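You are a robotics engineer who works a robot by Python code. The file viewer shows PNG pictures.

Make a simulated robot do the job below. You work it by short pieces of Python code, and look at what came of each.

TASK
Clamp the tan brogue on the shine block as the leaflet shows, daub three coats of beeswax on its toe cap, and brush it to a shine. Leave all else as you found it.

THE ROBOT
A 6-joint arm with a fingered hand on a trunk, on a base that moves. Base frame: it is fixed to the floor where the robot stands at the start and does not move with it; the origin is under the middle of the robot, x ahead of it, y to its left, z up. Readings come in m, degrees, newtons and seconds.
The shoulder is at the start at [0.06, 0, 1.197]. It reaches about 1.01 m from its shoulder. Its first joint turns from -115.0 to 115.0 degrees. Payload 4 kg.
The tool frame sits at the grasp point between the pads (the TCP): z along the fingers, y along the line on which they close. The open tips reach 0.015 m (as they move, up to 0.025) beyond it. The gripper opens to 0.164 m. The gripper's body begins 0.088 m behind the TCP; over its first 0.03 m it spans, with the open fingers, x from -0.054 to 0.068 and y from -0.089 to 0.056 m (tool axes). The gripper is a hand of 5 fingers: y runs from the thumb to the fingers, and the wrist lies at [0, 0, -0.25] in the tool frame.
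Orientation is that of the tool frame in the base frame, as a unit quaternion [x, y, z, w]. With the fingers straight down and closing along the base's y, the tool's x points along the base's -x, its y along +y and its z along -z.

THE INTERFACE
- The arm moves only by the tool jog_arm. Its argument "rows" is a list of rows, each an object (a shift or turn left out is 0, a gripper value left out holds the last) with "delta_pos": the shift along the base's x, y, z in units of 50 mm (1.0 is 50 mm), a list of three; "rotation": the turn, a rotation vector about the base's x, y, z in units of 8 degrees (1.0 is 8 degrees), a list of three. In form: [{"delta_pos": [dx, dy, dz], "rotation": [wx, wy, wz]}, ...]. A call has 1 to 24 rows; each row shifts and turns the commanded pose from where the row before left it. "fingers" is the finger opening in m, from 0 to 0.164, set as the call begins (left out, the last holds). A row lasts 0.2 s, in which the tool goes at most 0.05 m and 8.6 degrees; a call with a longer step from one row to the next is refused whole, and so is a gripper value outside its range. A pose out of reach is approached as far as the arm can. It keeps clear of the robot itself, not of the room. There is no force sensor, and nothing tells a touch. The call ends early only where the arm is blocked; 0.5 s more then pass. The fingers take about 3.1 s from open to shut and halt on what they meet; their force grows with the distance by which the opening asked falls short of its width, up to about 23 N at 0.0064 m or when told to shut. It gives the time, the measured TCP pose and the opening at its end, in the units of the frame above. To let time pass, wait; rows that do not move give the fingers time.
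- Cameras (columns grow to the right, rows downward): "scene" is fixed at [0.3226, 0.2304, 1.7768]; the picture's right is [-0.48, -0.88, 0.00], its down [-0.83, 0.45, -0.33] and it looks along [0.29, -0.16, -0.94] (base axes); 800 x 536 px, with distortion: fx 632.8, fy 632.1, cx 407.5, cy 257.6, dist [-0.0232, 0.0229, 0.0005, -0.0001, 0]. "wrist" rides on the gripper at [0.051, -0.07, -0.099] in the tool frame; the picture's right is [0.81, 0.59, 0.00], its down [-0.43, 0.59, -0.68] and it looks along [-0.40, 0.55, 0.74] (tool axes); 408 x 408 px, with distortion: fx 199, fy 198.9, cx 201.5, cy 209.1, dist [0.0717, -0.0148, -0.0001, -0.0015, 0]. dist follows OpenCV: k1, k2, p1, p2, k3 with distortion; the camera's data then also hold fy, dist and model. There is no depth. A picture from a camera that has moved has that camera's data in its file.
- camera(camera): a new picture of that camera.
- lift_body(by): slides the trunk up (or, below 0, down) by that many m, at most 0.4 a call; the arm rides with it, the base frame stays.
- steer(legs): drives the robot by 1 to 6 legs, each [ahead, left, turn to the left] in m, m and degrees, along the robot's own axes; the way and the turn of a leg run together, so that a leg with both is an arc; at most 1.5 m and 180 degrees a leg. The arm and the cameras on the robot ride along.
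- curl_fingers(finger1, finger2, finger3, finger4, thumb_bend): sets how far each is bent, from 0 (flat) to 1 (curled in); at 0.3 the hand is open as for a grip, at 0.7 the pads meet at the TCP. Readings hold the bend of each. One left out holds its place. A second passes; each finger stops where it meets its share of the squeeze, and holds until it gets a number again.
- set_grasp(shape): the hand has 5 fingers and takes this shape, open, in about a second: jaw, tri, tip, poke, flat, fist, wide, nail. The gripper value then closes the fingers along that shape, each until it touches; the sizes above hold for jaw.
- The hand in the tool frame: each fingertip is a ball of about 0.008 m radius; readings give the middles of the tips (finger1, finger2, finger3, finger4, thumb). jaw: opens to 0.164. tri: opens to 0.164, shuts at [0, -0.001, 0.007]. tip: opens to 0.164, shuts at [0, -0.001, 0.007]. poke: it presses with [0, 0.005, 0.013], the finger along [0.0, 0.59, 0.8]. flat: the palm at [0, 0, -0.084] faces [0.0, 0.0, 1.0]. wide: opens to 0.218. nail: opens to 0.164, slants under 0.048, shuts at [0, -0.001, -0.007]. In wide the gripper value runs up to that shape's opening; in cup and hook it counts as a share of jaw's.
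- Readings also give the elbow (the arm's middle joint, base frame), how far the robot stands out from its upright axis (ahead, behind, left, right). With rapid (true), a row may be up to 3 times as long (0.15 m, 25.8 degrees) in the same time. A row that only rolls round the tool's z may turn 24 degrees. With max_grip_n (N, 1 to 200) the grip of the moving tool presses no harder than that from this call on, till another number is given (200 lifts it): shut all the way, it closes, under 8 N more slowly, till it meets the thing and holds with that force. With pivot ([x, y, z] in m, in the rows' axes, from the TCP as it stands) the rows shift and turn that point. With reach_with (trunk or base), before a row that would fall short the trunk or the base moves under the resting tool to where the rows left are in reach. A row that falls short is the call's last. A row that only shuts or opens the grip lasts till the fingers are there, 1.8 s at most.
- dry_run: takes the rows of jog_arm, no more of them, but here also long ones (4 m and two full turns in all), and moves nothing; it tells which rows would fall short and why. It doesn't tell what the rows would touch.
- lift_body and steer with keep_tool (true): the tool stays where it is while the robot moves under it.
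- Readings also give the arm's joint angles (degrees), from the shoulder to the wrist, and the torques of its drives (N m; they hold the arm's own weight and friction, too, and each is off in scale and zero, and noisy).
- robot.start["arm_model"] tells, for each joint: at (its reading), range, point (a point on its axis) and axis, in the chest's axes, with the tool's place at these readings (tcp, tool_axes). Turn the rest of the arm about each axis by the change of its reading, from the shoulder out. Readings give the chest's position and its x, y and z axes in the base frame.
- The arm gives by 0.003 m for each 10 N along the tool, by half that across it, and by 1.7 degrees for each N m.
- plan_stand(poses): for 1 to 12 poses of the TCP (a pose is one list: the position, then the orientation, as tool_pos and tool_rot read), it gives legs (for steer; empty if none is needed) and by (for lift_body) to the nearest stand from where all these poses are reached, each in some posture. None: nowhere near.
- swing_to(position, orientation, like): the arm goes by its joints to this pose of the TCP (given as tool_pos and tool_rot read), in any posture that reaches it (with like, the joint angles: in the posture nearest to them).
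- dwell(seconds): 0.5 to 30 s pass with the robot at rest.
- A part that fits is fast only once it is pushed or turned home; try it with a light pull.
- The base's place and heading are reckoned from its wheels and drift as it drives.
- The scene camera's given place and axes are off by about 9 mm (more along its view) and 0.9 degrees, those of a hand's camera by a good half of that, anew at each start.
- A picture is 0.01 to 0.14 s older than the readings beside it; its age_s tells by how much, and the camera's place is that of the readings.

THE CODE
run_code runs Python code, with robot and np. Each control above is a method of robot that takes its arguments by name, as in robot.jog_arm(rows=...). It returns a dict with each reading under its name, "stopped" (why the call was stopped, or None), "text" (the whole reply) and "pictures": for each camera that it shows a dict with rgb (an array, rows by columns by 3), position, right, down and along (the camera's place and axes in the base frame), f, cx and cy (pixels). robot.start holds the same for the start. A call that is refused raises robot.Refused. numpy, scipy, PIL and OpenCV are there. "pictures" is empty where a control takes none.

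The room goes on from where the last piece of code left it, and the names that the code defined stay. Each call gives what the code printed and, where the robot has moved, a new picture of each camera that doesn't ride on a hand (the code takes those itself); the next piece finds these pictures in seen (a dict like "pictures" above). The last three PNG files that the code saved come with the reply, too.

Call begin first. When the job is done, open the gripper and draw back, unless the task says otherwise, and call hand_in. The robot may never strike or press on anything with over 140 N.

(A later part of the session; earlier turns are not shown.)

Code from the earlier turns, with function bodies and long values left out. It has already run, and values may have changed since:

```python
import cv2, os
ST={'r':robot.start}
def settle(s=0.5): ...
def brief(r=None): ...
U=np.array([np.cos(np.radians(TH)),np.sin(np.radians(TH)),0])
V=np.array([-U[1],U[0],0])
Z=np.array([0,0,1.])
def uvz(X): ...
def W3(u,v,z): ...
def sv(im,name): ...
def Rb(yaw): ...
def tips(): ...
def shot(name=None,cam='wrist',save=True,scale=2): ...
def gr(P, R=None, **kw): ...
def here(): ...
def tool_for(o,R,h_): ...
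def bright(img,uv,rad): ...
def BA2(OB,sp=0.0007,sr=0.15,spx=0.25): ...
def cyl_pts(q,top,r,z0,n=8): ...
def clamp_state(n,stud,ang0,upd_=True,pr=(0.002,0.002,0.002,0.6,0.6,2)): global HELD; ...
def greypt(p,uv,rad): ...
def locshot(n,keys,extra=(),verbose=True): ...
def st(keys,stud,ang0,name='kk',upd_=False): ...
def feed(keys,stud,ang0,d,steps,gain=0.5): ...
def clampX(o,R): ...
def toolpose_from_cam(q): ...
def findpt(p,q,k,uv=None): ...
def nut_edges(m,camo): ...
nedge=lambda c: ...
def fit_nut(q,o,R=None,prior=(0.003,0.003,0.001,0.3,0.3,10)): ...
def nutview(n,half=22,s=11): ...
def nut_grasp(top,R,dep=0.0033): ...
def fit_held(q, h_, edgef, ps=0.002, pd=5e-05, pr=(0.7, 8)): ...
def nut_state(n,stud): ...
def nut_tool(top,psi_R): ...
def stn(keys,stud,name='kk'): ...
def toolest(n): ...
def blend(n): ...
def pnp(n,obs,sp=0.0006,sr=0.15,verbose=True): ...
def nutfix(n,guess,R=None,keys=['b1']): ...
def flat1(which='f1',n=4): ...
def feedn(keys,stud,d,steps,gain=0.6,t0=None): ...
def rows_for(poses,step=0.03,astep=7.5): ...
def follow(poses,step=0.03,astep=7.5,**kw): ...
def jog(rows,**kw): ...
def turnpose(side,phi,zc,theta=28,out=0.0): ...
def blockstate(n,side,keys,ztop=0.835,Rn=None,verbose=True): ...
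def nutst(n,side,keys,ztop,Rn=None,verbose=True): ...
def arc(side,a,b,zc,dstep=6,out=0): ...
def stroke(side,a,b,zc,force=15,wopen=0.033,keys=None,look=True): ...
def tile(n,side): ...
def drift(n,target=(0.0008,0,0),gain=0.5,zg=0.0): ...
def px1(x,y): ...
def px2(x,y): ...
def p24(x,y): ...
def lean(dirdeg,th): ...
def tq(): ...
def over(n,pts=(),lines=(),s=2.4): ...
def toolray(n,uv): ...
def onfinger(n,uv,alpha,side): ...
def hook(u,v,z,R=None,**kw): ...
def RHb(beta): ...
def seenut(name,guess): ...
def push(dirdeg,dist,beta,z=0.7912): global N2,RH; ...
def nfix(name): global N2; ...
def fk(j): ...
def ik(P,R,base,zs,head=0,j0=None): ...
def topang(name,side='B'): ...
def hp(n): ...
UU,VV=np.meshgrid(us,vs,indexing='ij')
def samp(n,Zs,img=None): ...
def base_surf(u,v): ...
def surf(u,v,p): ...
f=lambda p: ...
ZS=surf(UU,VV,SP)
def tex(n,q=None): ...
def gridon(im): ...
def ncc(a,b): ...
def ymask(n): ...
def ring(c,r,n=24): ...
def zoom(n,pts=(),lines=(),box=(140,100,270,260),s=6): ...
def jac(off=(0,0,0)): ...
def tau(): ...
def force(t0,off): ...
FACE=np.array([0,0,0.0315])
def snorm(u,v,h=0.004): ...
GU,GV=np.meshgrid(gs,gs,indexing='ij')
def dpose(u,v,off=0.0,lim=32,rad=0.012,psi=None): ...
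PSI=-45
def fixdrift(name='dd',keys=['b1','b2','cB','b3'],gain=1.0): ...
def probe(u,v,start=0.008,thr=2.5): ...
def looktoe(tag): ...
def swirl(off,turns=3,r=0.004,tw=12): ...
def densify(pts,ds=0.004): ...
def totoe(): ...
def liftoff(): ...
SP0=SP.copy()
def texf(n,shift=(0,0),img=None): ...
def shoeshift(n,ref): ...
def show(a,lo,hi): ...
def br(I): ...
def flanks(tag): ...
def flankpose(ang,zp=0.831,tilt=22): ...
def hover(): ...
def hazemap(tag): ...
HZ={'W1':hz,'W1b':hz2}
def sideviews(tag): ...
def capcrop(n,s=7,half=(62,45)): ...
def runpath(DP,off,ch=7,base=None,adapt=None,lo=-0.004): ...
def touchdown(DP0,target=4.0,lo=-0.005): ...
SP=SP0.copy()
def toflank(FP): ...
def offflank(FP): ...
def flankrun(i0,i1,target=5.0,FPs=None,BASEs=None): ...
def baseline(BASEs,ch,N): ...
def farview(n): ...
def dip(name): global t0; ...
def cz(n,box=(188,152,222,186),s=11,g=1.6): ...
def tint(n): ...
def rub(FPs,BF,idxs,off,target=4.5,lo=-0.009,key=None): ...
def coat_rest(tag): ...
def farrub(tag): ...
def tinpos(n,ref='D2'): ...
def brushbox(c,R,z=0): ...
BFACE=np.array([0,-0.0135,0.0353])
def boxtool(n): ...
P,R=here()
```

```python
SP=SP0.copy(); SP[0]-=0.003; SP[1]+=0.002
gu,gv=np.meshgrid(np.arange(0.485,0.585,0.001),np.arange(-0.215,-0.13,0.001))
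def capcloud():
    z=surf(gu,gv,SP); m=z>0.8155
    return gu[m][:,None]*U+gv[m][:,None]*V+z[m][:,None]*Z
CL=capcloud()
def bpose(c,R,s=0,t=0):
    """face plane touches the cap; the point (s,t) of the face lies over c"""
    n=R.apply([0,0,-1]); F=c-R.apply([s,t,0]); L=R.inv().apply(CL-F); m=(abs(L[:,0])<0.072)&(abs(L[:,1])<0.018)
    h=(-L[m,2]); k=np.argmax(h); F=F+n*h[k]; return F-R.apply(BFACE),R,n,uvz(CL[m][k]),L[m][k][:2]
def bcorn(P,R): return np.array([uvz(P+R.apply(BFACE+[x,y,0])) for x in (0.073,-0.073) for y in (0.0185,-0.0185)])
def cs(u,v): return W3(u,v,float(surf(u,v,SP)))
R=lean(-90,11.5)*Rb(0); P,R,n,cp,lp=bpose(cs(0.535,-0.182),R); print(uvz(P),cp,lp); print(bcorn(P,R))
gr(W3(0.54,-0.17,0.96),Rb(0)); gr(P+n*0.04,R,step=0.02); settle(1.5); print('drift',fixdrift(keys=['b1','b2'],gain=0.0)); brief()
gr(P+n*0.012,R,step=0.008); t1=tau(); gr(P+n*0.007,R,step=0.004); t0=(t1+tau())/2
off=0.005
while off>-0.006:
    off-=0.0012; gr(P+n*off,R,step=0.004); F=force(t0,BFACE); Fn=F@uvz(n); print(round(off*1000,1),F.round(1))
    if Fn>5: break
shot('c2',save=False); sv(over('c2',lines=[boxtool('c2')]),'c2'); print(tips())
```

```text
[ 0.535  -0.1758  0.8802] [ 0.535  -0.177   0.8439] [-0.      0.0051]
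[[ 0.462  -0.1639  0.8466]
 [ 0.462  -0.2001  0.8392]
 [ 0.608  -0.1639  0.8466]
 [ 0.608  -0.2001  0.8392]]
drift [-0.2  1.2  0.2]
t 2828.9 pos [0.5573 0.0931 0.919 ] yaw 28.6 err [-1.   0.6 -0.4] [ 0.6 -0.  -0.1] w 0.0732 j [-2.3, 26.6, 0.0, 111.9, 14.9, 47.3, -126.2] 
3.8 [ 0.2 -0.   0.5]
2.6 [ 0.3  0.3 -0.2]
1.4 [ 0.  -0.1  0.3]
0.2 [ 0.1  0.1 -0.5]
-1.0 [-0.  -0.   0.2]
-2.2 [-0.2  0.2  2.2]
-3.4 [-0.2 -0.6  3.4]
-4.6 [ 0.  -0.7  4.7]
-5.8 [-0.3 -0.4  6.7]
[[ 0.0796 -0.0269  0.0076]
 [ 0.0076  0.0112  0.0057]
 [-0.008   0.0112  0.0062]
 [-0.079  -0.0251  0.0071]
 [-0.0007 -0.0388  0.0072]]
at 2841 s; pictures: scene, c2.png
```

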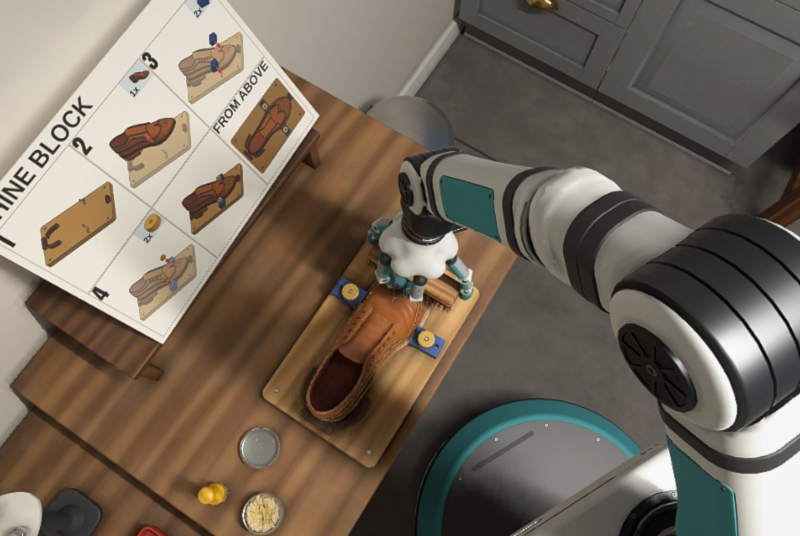

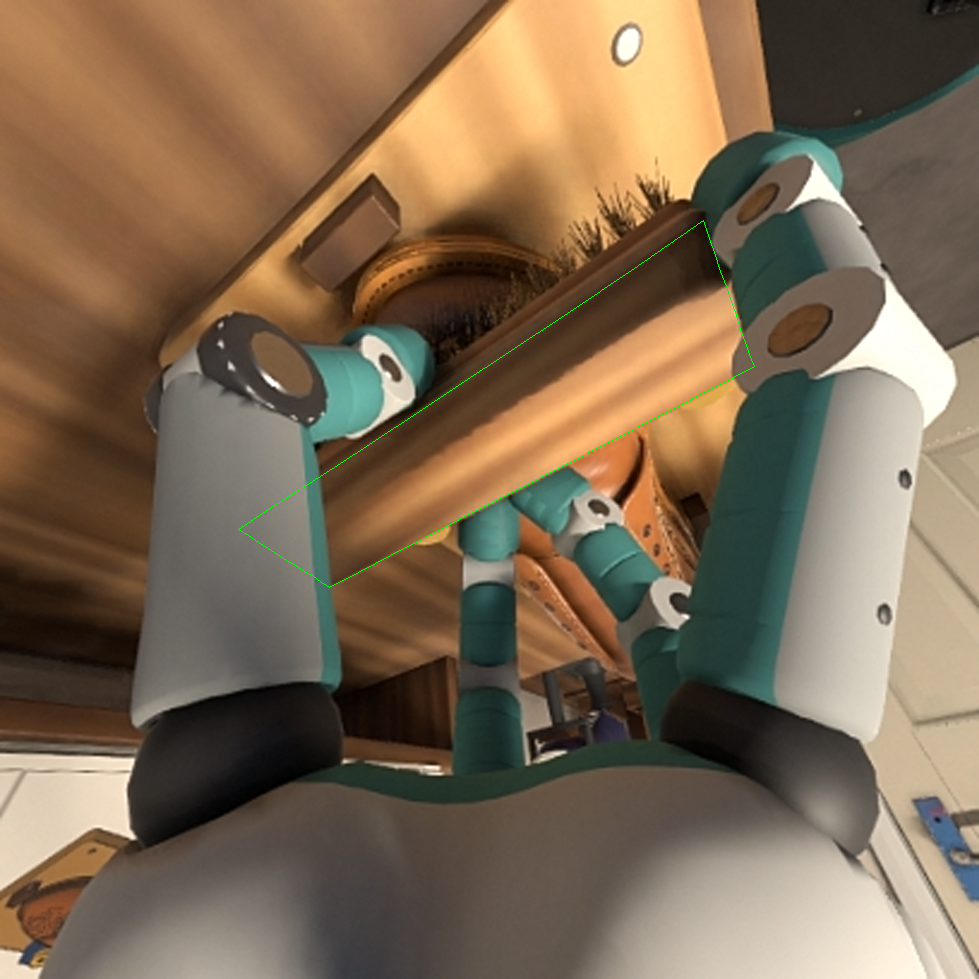

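```python
off=-0.005; P0=P.copy(); R0=R; n0=n.copy()
def strokes(P,R,n,off,amp=0.035,k=3,step=0.035,d=None,ctr=0):
    d=R.apply([1,0,0]) if d is None else d; A=P+n*off
    ps=[]
    for i in range(k): ps+=[(A+d*(ctr+amp),R),(A+d*(ctr-amp),R)]
    ps.append((A,R)); return follow(ps,step=step)
gr(P+n*off,R,step=0.004)
r=strokes(P,R,n,off,0.03,3,0.03); settle(); brief(); print(force(t0,BFACE).round(1)); print(tips())
shot('c3',save=False); sv(over('c3',lines=[boxtool('c3')]),'c3')
gr(P+n*0.03,R,step=0.01); gr(W3(0.54,-0.17,0.96),Rb(0))
s=hazemap('B1'); sv(np.hstack([capcrop('B1_0',5),capcrop('B1_1',5)]),'cap'); sv(np.hstack([show(h,-0.05,0.45) for h in HZ['B1']]),'hz')
```

```text
t 2844.6 pos [0.5541 0.1007 0.8772] yaw 28.6 err [0.1 0.3 1.9] [ 0.3 -0.5 -0.1] w 0.0734 j [-3.2, 30.9, 0.0, 112.8, 16.4, 41.6, -127.5] 
[ 2.4 -1.7 10.3]
[[ 0.0788 -0.027   0.0072]
 [ 0.0077  0.0105  0.0055]
 [-0.0078  0.0107  0.0049]
 [-0.079  -0.0251  0.0071]
 [-0.0007 -0.0388  0.0072]]
shoe shift [ 0.807  -0.0025  0.002 ]
haze top [0.184, 0.169]
at 2851 s; pictures: scene, c3.png, cap.png, hz.png
```

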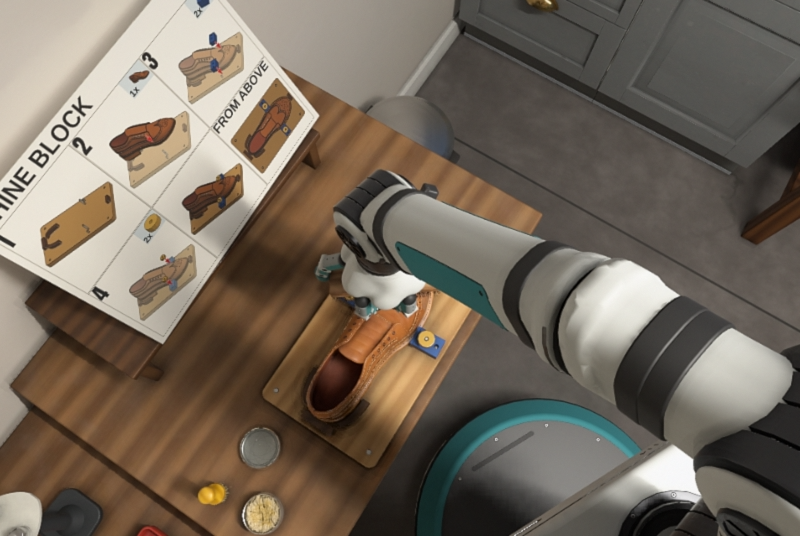

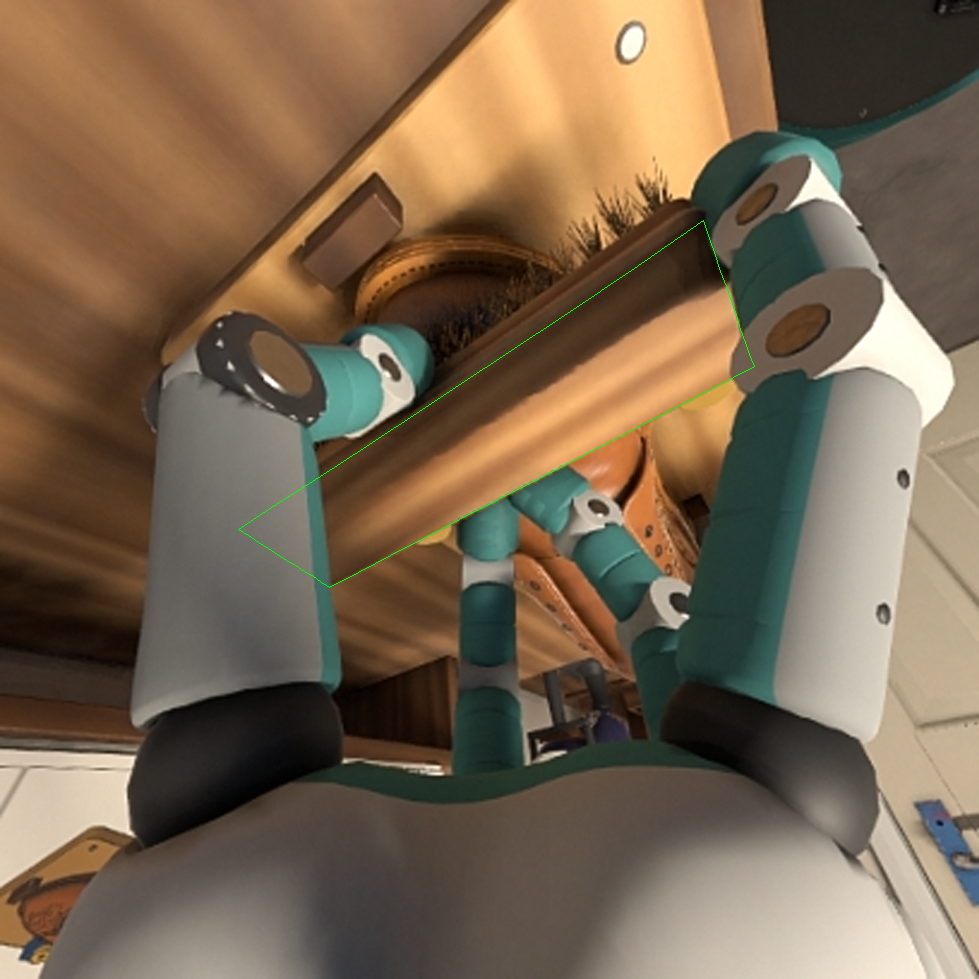

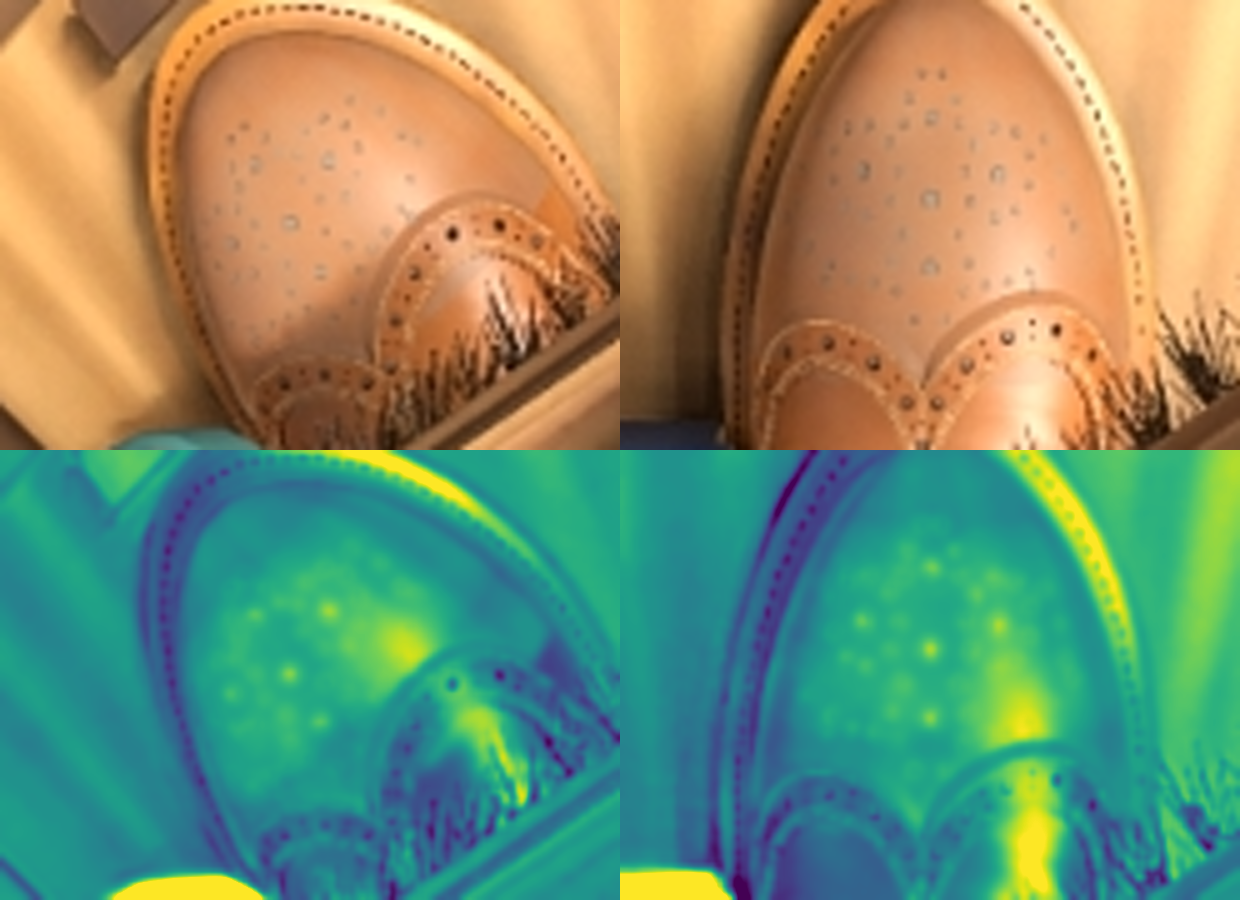

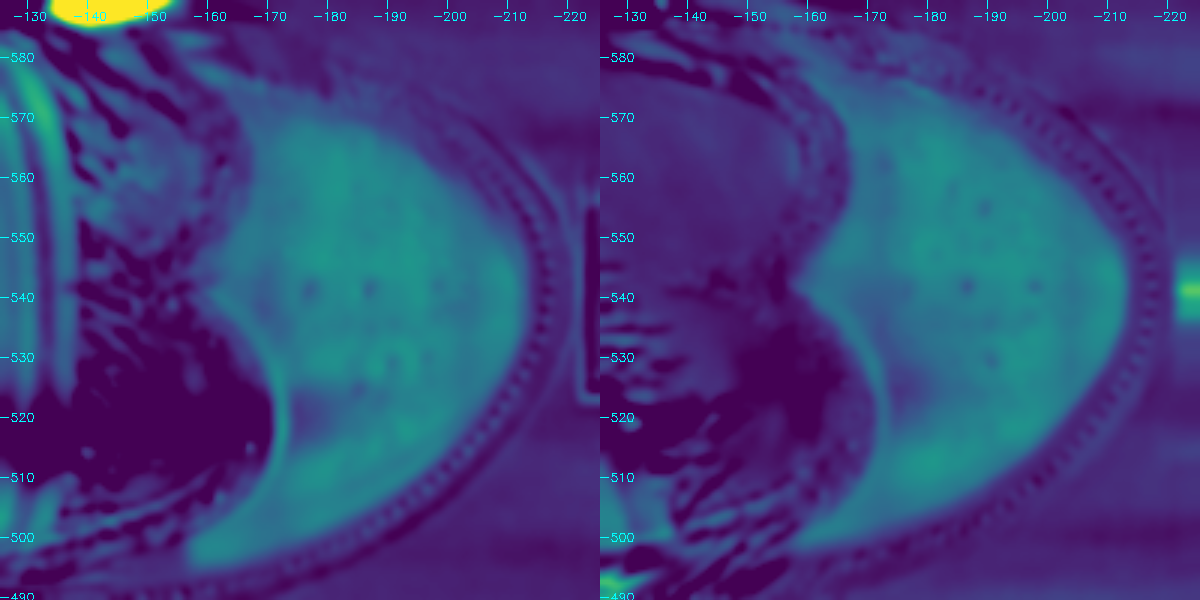

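```python
def approach(P,R,n,off):
    gr(P+n*0.04,R,step=0.02); gr(P+n*0.007,R,step=0.01); settle(1.0); t0=tau(); gr(P+n*off,R,step=0.004); F=force(t0,BFACE); print('F at start',F.round(1),'Fn %.1f'%(F@uvz(n))); return t0
def leave(P,R,n):
    gr(P+n*0.03,R,step=0.01); gr(W3(0.54,-0.17,0.96),Rb(0))
t0=approach(P,R,n,-0.0045)
for i in range(3):
    r=strokes(P,R,n,-0.0045,0.035,4,0.035); print(r['stopped'],force(t0,BFACE).round(1))
settle(1.5); print(force(t0,BFACE).round(1)); print(tips())
leave(P,R,n)
s=hazemap('B2'); sv(np.hstack([capcrop('B2_0',5),capcrop('B2_1',5)]),'cap'); sv(np.vstack([np.hstack([show(h,-0.05,0.3) for h in HZ['B2']]),np.hstack([show(a-h,-0.02,0.15) for a,h in zip(HZ['B0'],HZ['B2'])])]),'hz')
```

```text
F at start [ 0.  -1.2  5.7] Fn 5.8
None [ 1.6 -1.1  5.9]
None [ 2.7 -1.1  8.8]
None [ 2.8 -1.4  7.3]
[ 2.4 -1.1  8. ]
[[ 0.0801 -0.0257  0.0071]
 [ 0.0071  0.0106  0.0044]
 [-0.0064  0.0111  0.0047]
 [-0.0788 -0.0263  0.007 ]
 [-0.0007 -0.04    0.0061]]
shoe shift [ 0.8166 -0.0025  0.002 ]
haze top [0.08, 0.067]
at 2876 s; pictures: scene, cap.png, hz.png
```

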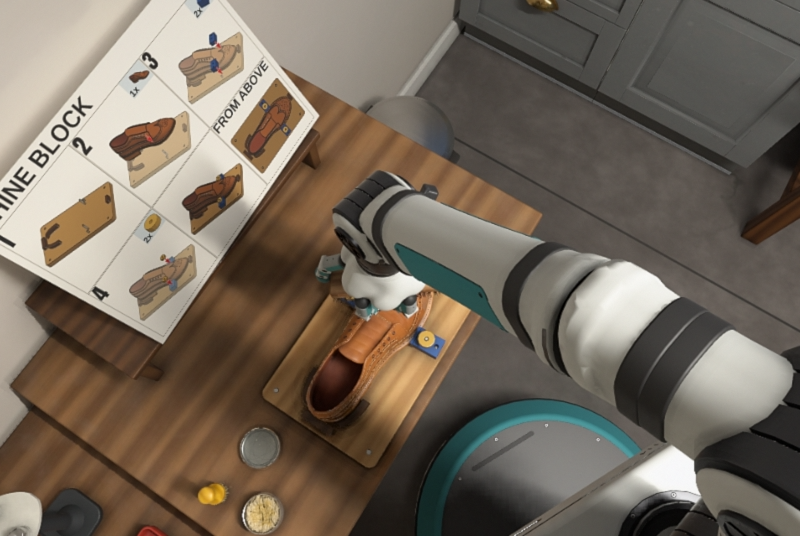

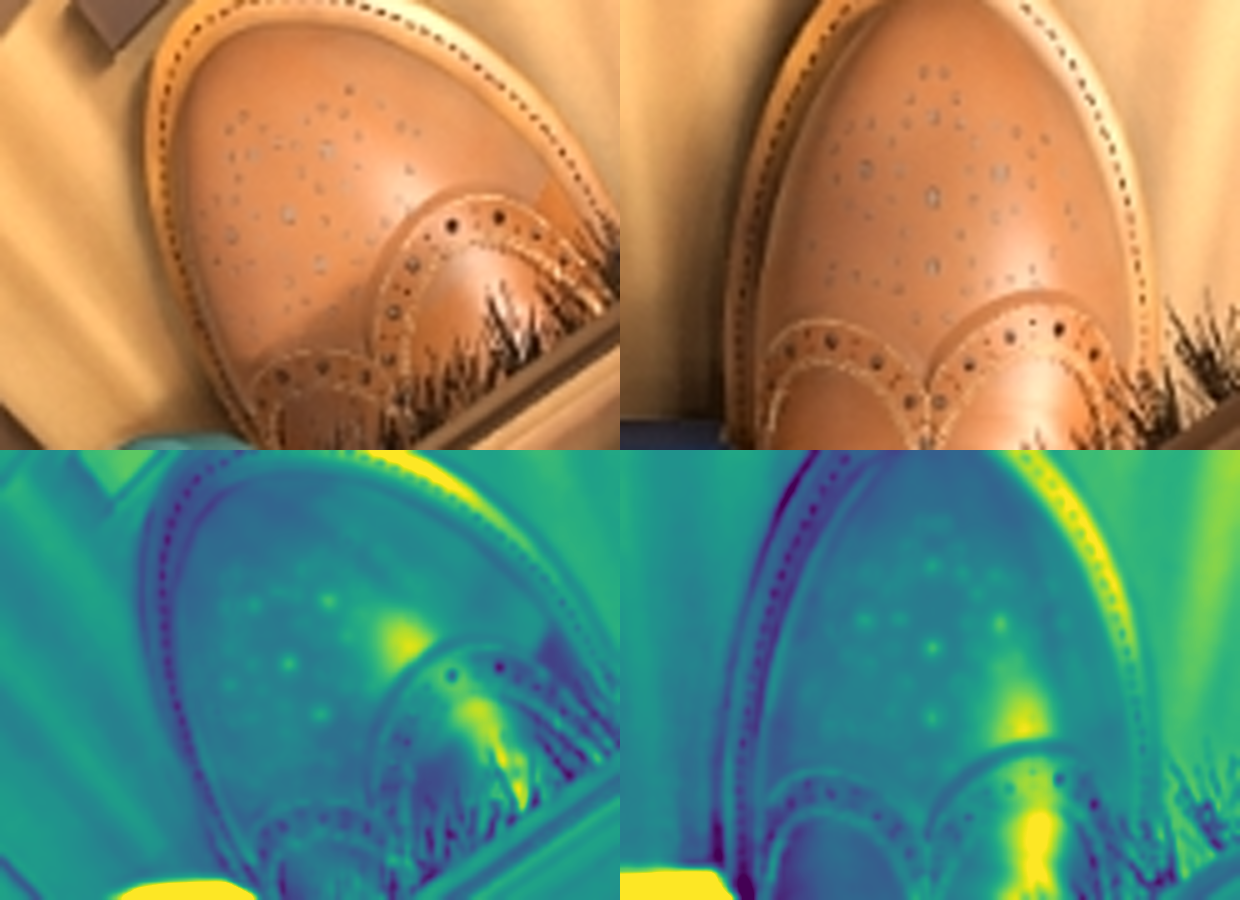

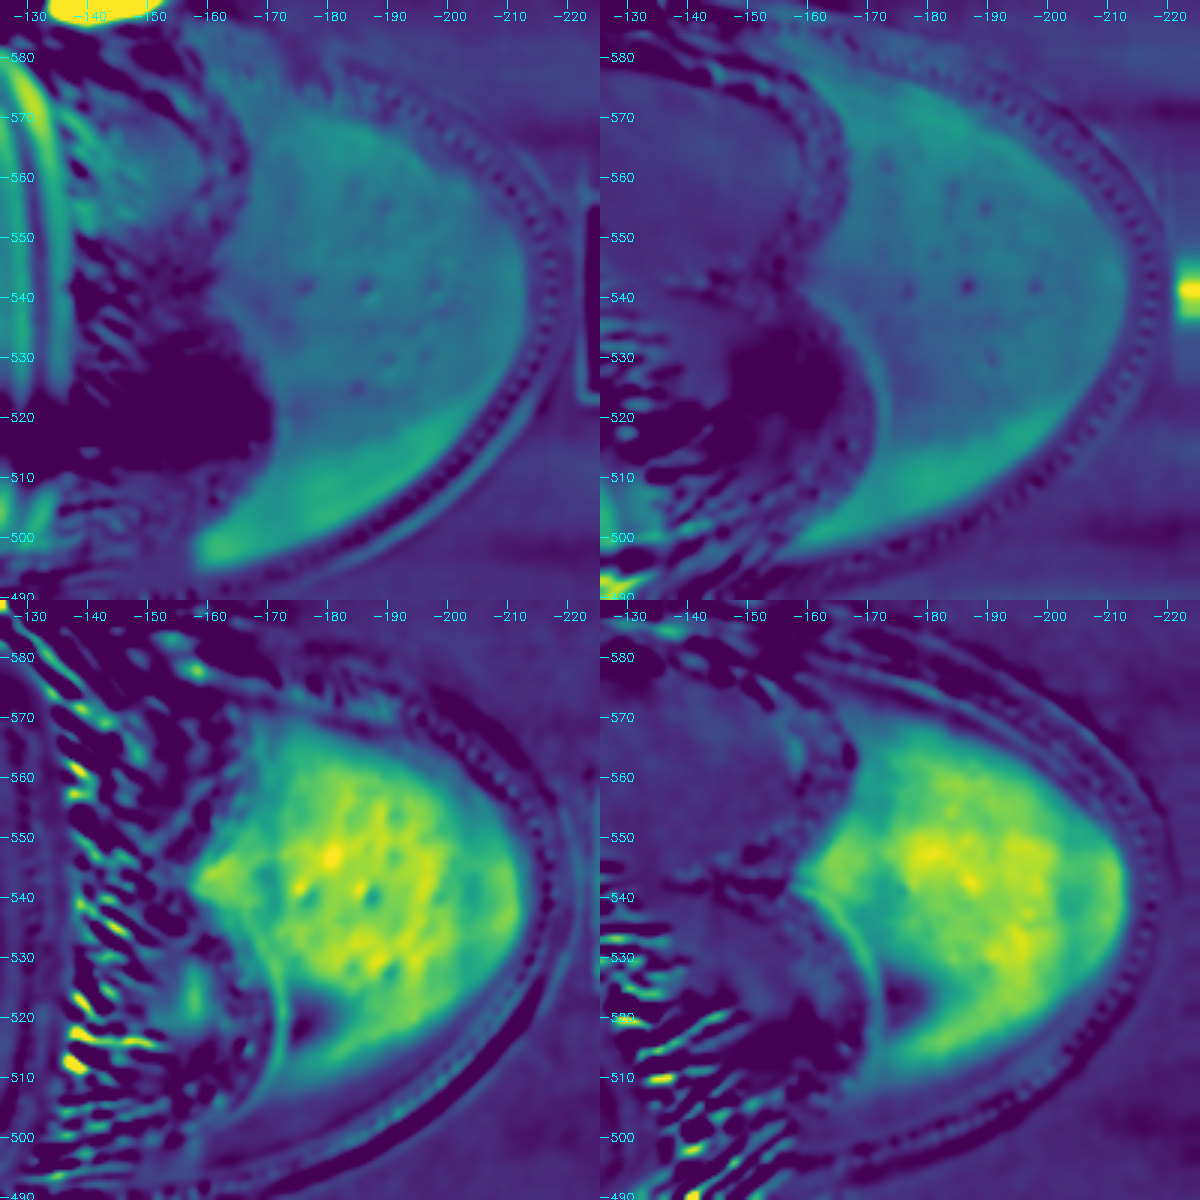

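```python
def depthmap(P,R):
    X=(UU-0.0025)[...,None]*U+(VV+0.002)[...,None]*V+ZS[...,None]*Z; L=R.inv().apply(X.reshape(-1,3)-P)-BFACE; return L[:,2].reshape(UU.shape),L[:,1].reshape(UU.shape)
D,Yl=depthmap(P0,R0)
dd=HZ['B0'][1]-HZ['B2'][1]
im=show(dd,-0.02,0.15)
for lev,col in [(0.005,(255,0,0)),(0.010,(255,255,255)),(0.015,(255,0,255))]:
    m=cv2.resize(D[::-1,::-1].astype(np.float32),None,fx=3,fy=3)<lev; cn,_=cv2.findContours(m.astype(np.uint8),cv2.RETR_LIST,cv2.CHAIN_APPROX_NONE); cv2.drawContours(im,cn,-1,col,1)
sv(im,'dep')
base=(0.037,0.006); j0=np.array(ST['r']['joint angles'])
for name,Rr,c,s_ in [('top',R0,cs(0.535,-0.182),0),('far',lean(0,25)*R0,cs(0.558,-0.178),0),('near',lean(180,25)*R0,cs(0.512,-0.178),0),('far30',lean(0,32)*R0,cs(0.558,-0.178),0),('near30',lean(180,32)*R0,cs(0.512,-0.178),0)]:
    for s_ in ([0] if name=='top' else ([-0.05,0] if 'far' in name else [0.05,0])):
        P,Rr,n,cp,lp=bpose(c,Rr,s_); j,e=ik(P,Rr,base,1.145,0.7,j0); print(name,s_,cp,lp,'zmin %.3f'%bcorn(P,Rr)[:,2].min(),j.round(0),round(e,4))
```

```text
top 0 [ 0.535  -0.177   0.8439] [-0.      0.0051] zmin 0.839 [  -3.   32.    0.  112.   16.   43. -127.] 0.0
far -0.05 [ 0.561  -0.169   0.8406] [-0.0523  0.0093] zmin 0.827 [  -7.   43.    0.   93.    3.   72. -109.] 0.0
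far 0 [ 0.561  -0.169   0.8406] [-0.0023  0.0093] zmin 0.806 [  -9.   51.    0.   82.    3.   75. -108.] 0.0
near 0.05 [ 0.508  -0.167   0.8408] [0.0531 0.0113] zmin 0.827 [   2.   23.    0.  128.   63.   25. -180.] 0.0
near 0 [ 0.508  -0.167   0.8408] [0.0031 0.0113] zmin 0.806 [   6.   23.    0.  135.   73.   24. -194.] 0.0
far30 -0.05 [ 0.566  -0.168   0.8381] [-0.0576  0.0104] zmin 0.825 [  -9.   48.    0.   85.    1.   81. -106.] 0.0
far30 0 [ 0.566  -0.168   0.8381] [-0.0076  0.0104] zmin 0.798 [ -10.   56.    0.   73.    2.   84. -105.] 0.0
near30 0.05 [ 0.504  -0.167   0.8387] [0.0573 0.0115] zmin 0.825 [   5.   22.    0.  133.   84.   27. -204.] 0.0
near30 0 [ 0.504  -0.167   0.8387] [0.0073 0.0115] zmin 0.799 [   9.   24.    0.  138.   94.   28. -219.] 0.0
at 2876 s; pictures: dep.png
```

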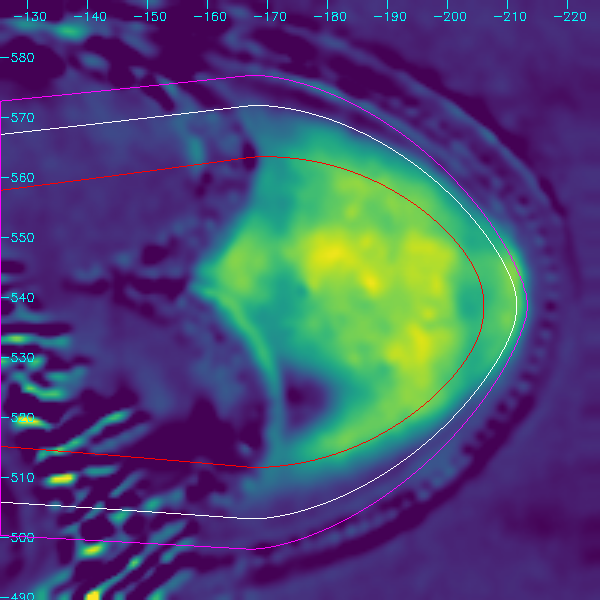

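```python
P,R,n,cp,lp=bpose(cs(0.535,-0.183),R0)
t0=approach(P,R,n,-0.0043)
for i in range(4):
    r=strokes(P,R,n,-0.0043,0.035,4,0.035); print(r['stopped'],force(t0,BFACE).round(1))
    if r['stopped']: break
gr(P+n*0.035,R,step=0.01)
RF=lean(-28,30)*Rb(-15); PF,RF,nF,cp,lp=bpose(cs(0.561,-0.179),RF,-0.025); print(cp,lp,bcorn(PF-RF.apply([0.025,0,0]),RF),ik(PF-RF.apply([0.025,0,0]),RF,base,1.145,0.7,j0)[0].round(0))
gr(PF+nF*0.04+Z*0.01,RF,step=0.02,astep=6); settle(1); shot('c4',save=False); sv(over('c4',lines=[boxtool('c4')]),'c4'); brief(); print(tips())
```

```text
F at start [0.  0.6 4.3] Fn 4.1
None [-0.9 -0.9  3.9]
None [-1.2 -0.7  2.5]
None [-0.3 -0.8  1.3]
None [-0.7  0.   1.8]
[ 0.562  -0.172   0.8393] [-0.0236  0.0071] [[ 0.5043 -0.147   0.8755]
 [ 0.4937 -0.1822  0.8714]
 [ 0.6285 -0.1759  0.8044]
 [ 0.6179 -0.2111  0.8002]] [ -8.  54.   0.  77.   4.  79. -96.]
t 2901.3 pos [0.5906 0.1163 0.9264] yaw 12.3 err [-2.2 -0.5 -0.4] [ 1.1 -1.1  0.3] w 0.0753 j [-7.7, 45.8, 0.0, 81.6, 4.7, 81.0, -97.6] 
[[ 0.0788 -0.0258  0.0075]
 [ 0.0058  0.0111  0.0048]
 [-0.0064  0.011   0.0052]
 [-0.0787 -0.0248  0.0068]
 [ 0.0004 -0.0393  0.0059]]
at 2901 s; pictures: scene, c4.png
```

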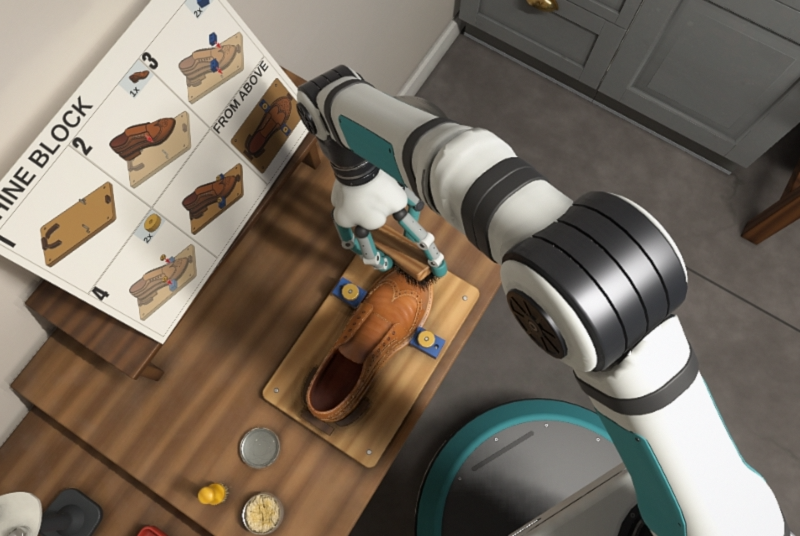

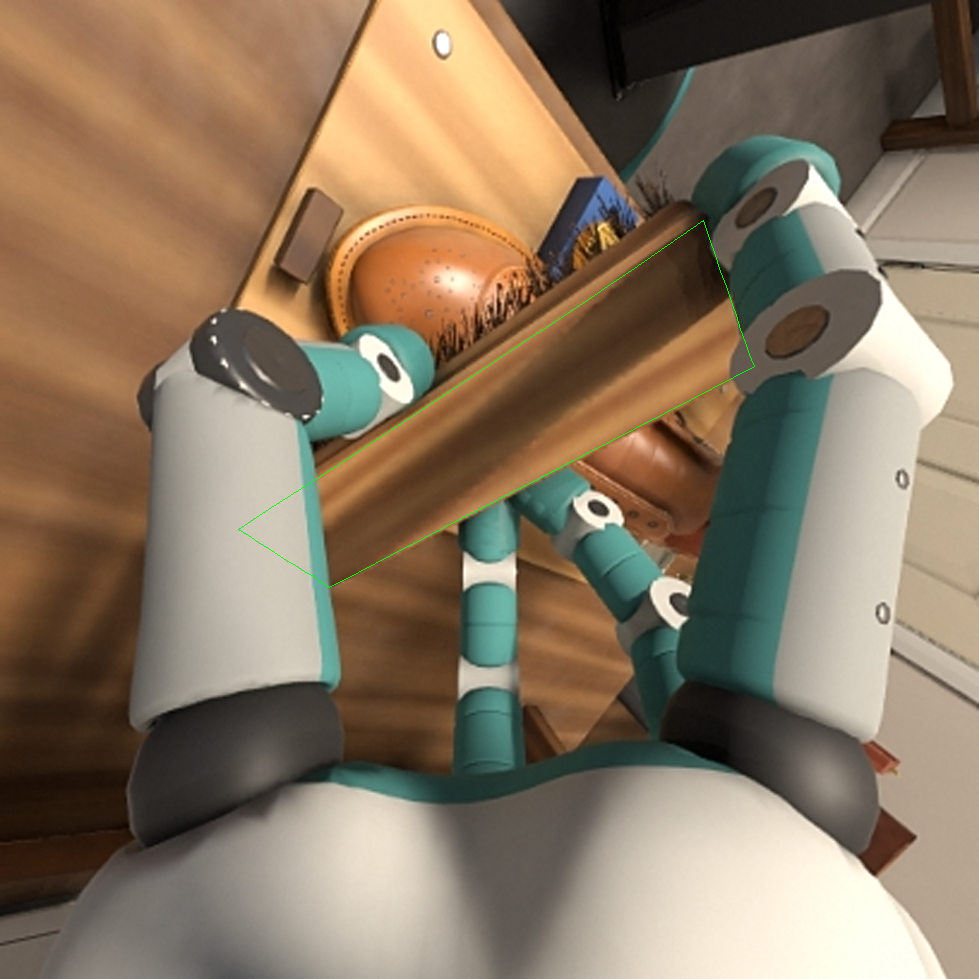

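```python
for zs in (1.145,1.22,1.30):
  for name,Rr,c,ss in [('far30',RF,cs(0.561,-0.179),(-0.05,-0.01)),('far40',lean(-25,40)*Rb(-15),cs(0.567,-0.179),(-0.055,-0.025)),('top',R0,cs(0.535,-0.182),(0,)),('tip',lean(-90,35)*Rb(0),cs(0.535,-0.203),(0,)),('near30',lean(-152,30)*Rb(-165),cs(0.509,-0.179),(-0.05,-0.01)),('near40',lean(-155,40)*Rb(-165),cs(0.503,-0.179),(-0.055,-0.025))]:
    for s_ in ss:
        P,Rr,n,cp,lp=bpose(c,Rr,s_); j,e=ik(P,Rr,base,zs,0.7,j0 if 'near' not in name else [0,25,0,130,60,25,-20]); print(zs,name,s_,cp,lp,'zmin %.3f'%bcorn(P,Rr)[:,2].min(),j.round(0),round(e,4),'wrist',uvz(P-Rr.apply([0,0,0.25])).round(3))
print(ST['r']['text'])
```

```text
1.145 far30 -0.05 [ 0.562  -0.172   0.8393] [-0.0486  0.0071] zmin 0.825 [ -8.  45.   0.  89.   4.  75. -97.] 0.0 wrist [ 0.648 -0.223  1.111]
1.145 far30 -0.01 [ 0.562  -0.172   0.8393] [-0.0086  0.0071] zmin 0.805 [ -8.  52.   0.  80.   4.  78. -97.] 0.0 wrist [ 0.682 -0.231  1.091]
1.145 far40 -0.055 [ 0.567  -0.173   0.8359] [-0.0523  0.006 ] zmin 0.820 [ -8.  54.   0.  76.   4.  90. -96.] 0.0 wrist [ 0.696 -0.235  1.088]
1.145 far40 -0.025 [ 0.567  -0.173   0.8359] [-0.0223  0.006 ] zmin 0.801 [ -9.  60.   0.  68.   4.  92. -95.] 0.0 wrist [ 0.719 -0.24   1.069]
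1.145 top 0 [ 0.535  -0.177   0.8439] [-0.      0.0051] zmin 0.839 [  -3.   32.    0.  112.   16.   43. -127.] 0.0 wrist [ 0.535 -0.226  1.125]
1.145 tip 0 [ 0.536  -0.203   0.8343] [-0.001  0.   ] zmin 0.824 [   9.   45.    0.   97.   31.   65. -147.] 0.0 wrist [ 0.535 -0.356  1.076]
1.145 near30 -0.05 [ 0.507  -0.17    0.8396] [-0.049  -0.0094] zmin 0.825 [  6.  25.   0. 127.  66.  29. -19.] 0.0 wrist [ 0.429 -0.249  1.108]
1.145 near30 -0.01 [ 0.507  -0.17    0.8396] [-0.009  -0.0094] zmin 0.805 [ 10.  26.   0. 131.  72.  29. -29.] 0.0 wrist [ 0.395 -0.257  1.088]
1.145 near40 -0.055 [ 0.502  -0.171   0.8361] [-0.0526 -0.0082] zmin 0.820 [ 12.  26.   0. 132.  87.  35. -44.] 0.0 wrist [ 0.382 -0.261  1.086]
1.145 near40 -0.025 [ 0.502  -0.171   0.8361] [-0.0226 -0.0082] zmin 0.801 [ 14.  28.   0. 134.  90.  36. -51.] 0.0 wrist [ 0.359 -0.265  1.067]
1.22 far30 -0.05 [ 0.562  -0.172   0.8393] [-0.0486  0.0071] zmin 0.825 [ -8.  54.   0.  87.   4.  69. -98.] 0.0 wrist [ 0.648 -0.223  1.111]
1.22 far30 -0.01 [ 0.562  -0.172   0.8393] [-0.0086  0.0071] zmin 0.805 [ -8.  60.   0.  77.   4.  73. -97.] 0.0 wrist [ 0.682 -0.231  1.091]
1.22 far40 -0.055 [ 0.567  -0.173   0.8359] [-0.0523  0.006 ] zmin 0.820 [ -8.  63.   0.  73.   4.  85. -96.] 0.0 wrist [ 0.696 -0.235  1.088]
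1.22 far40 -0.025 [ 0.567  -0.173   0.8359] [-0.0223  0.006 ] zmin 0.801 [ -9.  68.   0.  64.   4.  87. -96.] 0.0 wrist [ 0.719 -0.24   1.069]
1.22 top 0 [ 0.535  -0.177   0.8439] [-0.      0.0051] zmin 0.839 [  -3.   41.    0.  110.   18.   35. -130.] 0.0 wrist [ 0.535 -0.226  1.125]
1.22 tip 0 [ 0.536  -0.203   0.8343] [-0.001  0.   ] zmin 0.824 [   9.   54.    0.   94.   32.   59. -150.] 0.0 wrist [ 0.535 -0.356  1.076]
1.22 near30 -0.05 [ 0.507  -0.17    0.8396] [-0.049  -0.0094] zmin 0.825 [  6.  37.   0. 124.  83.  26. -38.] 0.0 wrist [ 0.429 -0.249  1.108]
1.22 near30 -0.01 [ 0.507  -0.17    0.8396] [-0.009  -0.0094] zmin 0.805 [ 10.  39.   0. 127.  89.  27. -48.] 0.0 wrist [ 0.395 -0.257  1.088]
1.22 near40 -0.055 [ 0.502  -0.171   0.8361] [-0.0526 -0.0082] zmin 0.820 [ 12.  39.   0. 129. 100.  36. -60.] 0.0 wrist [ 0.382 -0.261  1.086]
1.22 near40 -0.025 [ 0.502  -0.171   0.8361] [-0.0226 -0.0082] zmin 0.801 [ 14.  41.   0. 130. 102.  37. -66.] 0.0 wrist [ 0.359 -0.265  1.067]
1.3 far30 -0.05 [ 0.562  -0.172   0.8393] [-0.0486  0.0071] zmin 0.825 [ -8.  64.   0.  82.   5.  64. -98.] 0.0 wrist [ 0.648 -0.223  1.111]
1.3 far30 -0.01 [ 0.562  -0.172   0.8393] [-0.0086  0.0071] zmin 0.805 [ -8.  70.   0.  71.   5.  69. -97.] 0.0 wrist [ 0.682 -0.231  1.091]
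1.3 far40 -0.055 [ 0.567  -0.173   0.8359] [-0.0523  0.006 ] zmin 0.820 [ -8.  73.   0.  66.   4.  81. -96.] 0.0 wrist [ 0.696 -0.235  1.088]
1.3 far40 -0.025 [ 0.567  -0.173   0.8359] [-0.0223  0.006 ] zmin 0.801 [ -9.  79.   0.  56.   4.  85. -96.] 0.0 wrist [ 0.719 -0.24   1.069]
1.3 top 0 [ 0.535  -0.177   0.8439] [-0.      0.0051] zmin 0.839 [  -3.   52.    0.  106.   22.   29. -135.] 0.0 wrist [ 0.535 -0.226  1.125]
1.3 tip 0 [ 0.536  -0.203   0.8343] [-0.001  0.   ] zmin 0.824 [   9.   65.    0.   88.   34.   55. -153.] 0.0 wrist [ 0.535 -0.356  1.076]
1.3 near30 -0.05 [ 0.507  -0.17    0.8396] [-0.049  -0.0094] zmin 0.825 [  6.  50.   0. 119.  99.  27. -55.] 0.0 wrist [ 0.429 -0.249  1.108]
1.3 near30 -0.01 [ 0.507  -0.17    0.8396] [-0.009  -0.0094] zmin 0.805 [ 10.  52.   0. 121. 103.  28. -65.] 0.0 wrist [ 0.395 -0.257  1.088]
1.3 near40 -0.055 [ 0.502  -0.171   0.8361] [-0.0526 -0.0082] zmin 0.820 [ 12.  52.   0. 122. 110.  38. -72.] 0.0 wrist [ 0.382 -0.261  1.086]
1.3 near40 -0.025 [ 0.502  -0.171   0.8361] [-0.0226 -0.0082] zmin 0.801 [ 14.  55.   0. 123. 111.  39. -77.] 0.0 wrist [ 0.359 -0.265  1.067]
t: 2901.3
tool_pos: [0.5906, 0.1163, 0.9264]
tool_rot: [-0.119, 0.961, 0.036, -0.247]
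width: 0.0753
shape: jaw
bend: [0.33, 0.68, 0.68, 0.33, 0.54]
fingertips: [[0.0788, -0.0258, 0.0075], [0.0058, 0.0111, 0.0048], [-0.0064, 0.011, 0.0052], [-0.0787, -0.0248, 0.0068], [0.0004, -0.0393, 0.0059]]
joint angles: [-7.7, 45.8, 0.0, 81.6, 4.7, 81.0, -97.6]
joint torques: [-0.54, -17.39, -1.39, -6.35, 0.21, 0.38, 0.04]
elbow: [0.3688, 0.0633, 1.3634]
trunk travel left (down, up): [-0.674, 0.316]
robot x, y, heading: [0.0298, 0.0233, 0.7]
stands out: [0.737, 0.33, 0.317, 0.314]
chest position: [0.0331, 0.0222, 1.1444]
chest axes: [[0.9999, 0.0125, -0.002], [-0.0125, 0.9999, -0.0012], [0.002, 0.0012, 1.0]]
at 2901 s; pictures: none, as the robot has not moved
```

```python
def btouch(P,R,n,target=5.5,lo=-0.008,k=1500):
    gr(P+n*0.008,R,step=0.01); settle(0.8); t1=tau(); gr(P+n*0.005,R,step=0.004); t0=(t1+tau())/2; off=0.002
    while off>lo:
        off-=0.0018; gr(P+n*off,R,step=0.004); F=force(t0,BFACE); Fn=F@uvz(n)
        if Fn>target-2.2: break
    off=off+np.clip((Fn-target)/k,-0.0015,0.003); print('touch: F',F.round(1),'Fn %.1f, off %.1f'%(Fn,off*1000)); return off,t0
def brushat(P,R,n,amp,blocks=2,groups=3,target=5.5,d=None,step=None,lo=-0.008):
    for b in range(blocks):
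        off,t0=btouch(P,R,n,target,lo); log=[]
        for g in range(groups):
            r=strokes(P,R,n,off,amp,5,step or amp*1.001,d); log.append(round(float(force(t0,BFACE)@uvz(n)),1))
            if r['stopped']: print('STOPPED',r['stopped']); return r
        print('  forces',log)
    gr(P+n*0.01,R,step=0.01); return r
PF,RF,nF,cp,lp=bpose(cs(0.561,-0.179),RF,-0.032)
brushat(PF,RF,nF,0.021,blocks=2,groups=3); print(tips())
shot('c5',save=False); sv(over('c5',lines=[boxtool('c5')]),'c5')
gr(PF+nF*0.025+Z*0.01,RF,step=0.02); gr(W3(0.54,-0.17,0.96),Rb(0))
def report(tag):
    s=hazemap(tag); sv(np.hstack([capcrop(tag+'_0',5),capcrop(tag+'_1',5)]),'cap'); sv(np.hstack([show(h,-0.1,0.25) for h in HZ[tag]]),'hz'); return s
report('B3')
```

```text
touch: F [ 2.3 -0.6  6.5] Fn 6.8, off -2.5
  forces [6.8, 3.0, 5.3]
touch: F [ 2.3 -0.5  6.3] Fn 6.6, off -2.7
  forces [5.4, 3.0, 2.5]
[[ 0.0796 -0.0259  0.0069]
 [ 0.0072  0.0101  0.0053]
 [-0.0074  0.0102  0.0051]
 [-0.0788 -0.0261  0.0063]
 [-0.0001 -0.0401  0.006 ]]
shoe shift [ 0.8181 -0.002   0.002 ]
haze top [-0.017, -0.031]
at 2949 s; pictures: scene, c5.png, cap.png, hz.png
```

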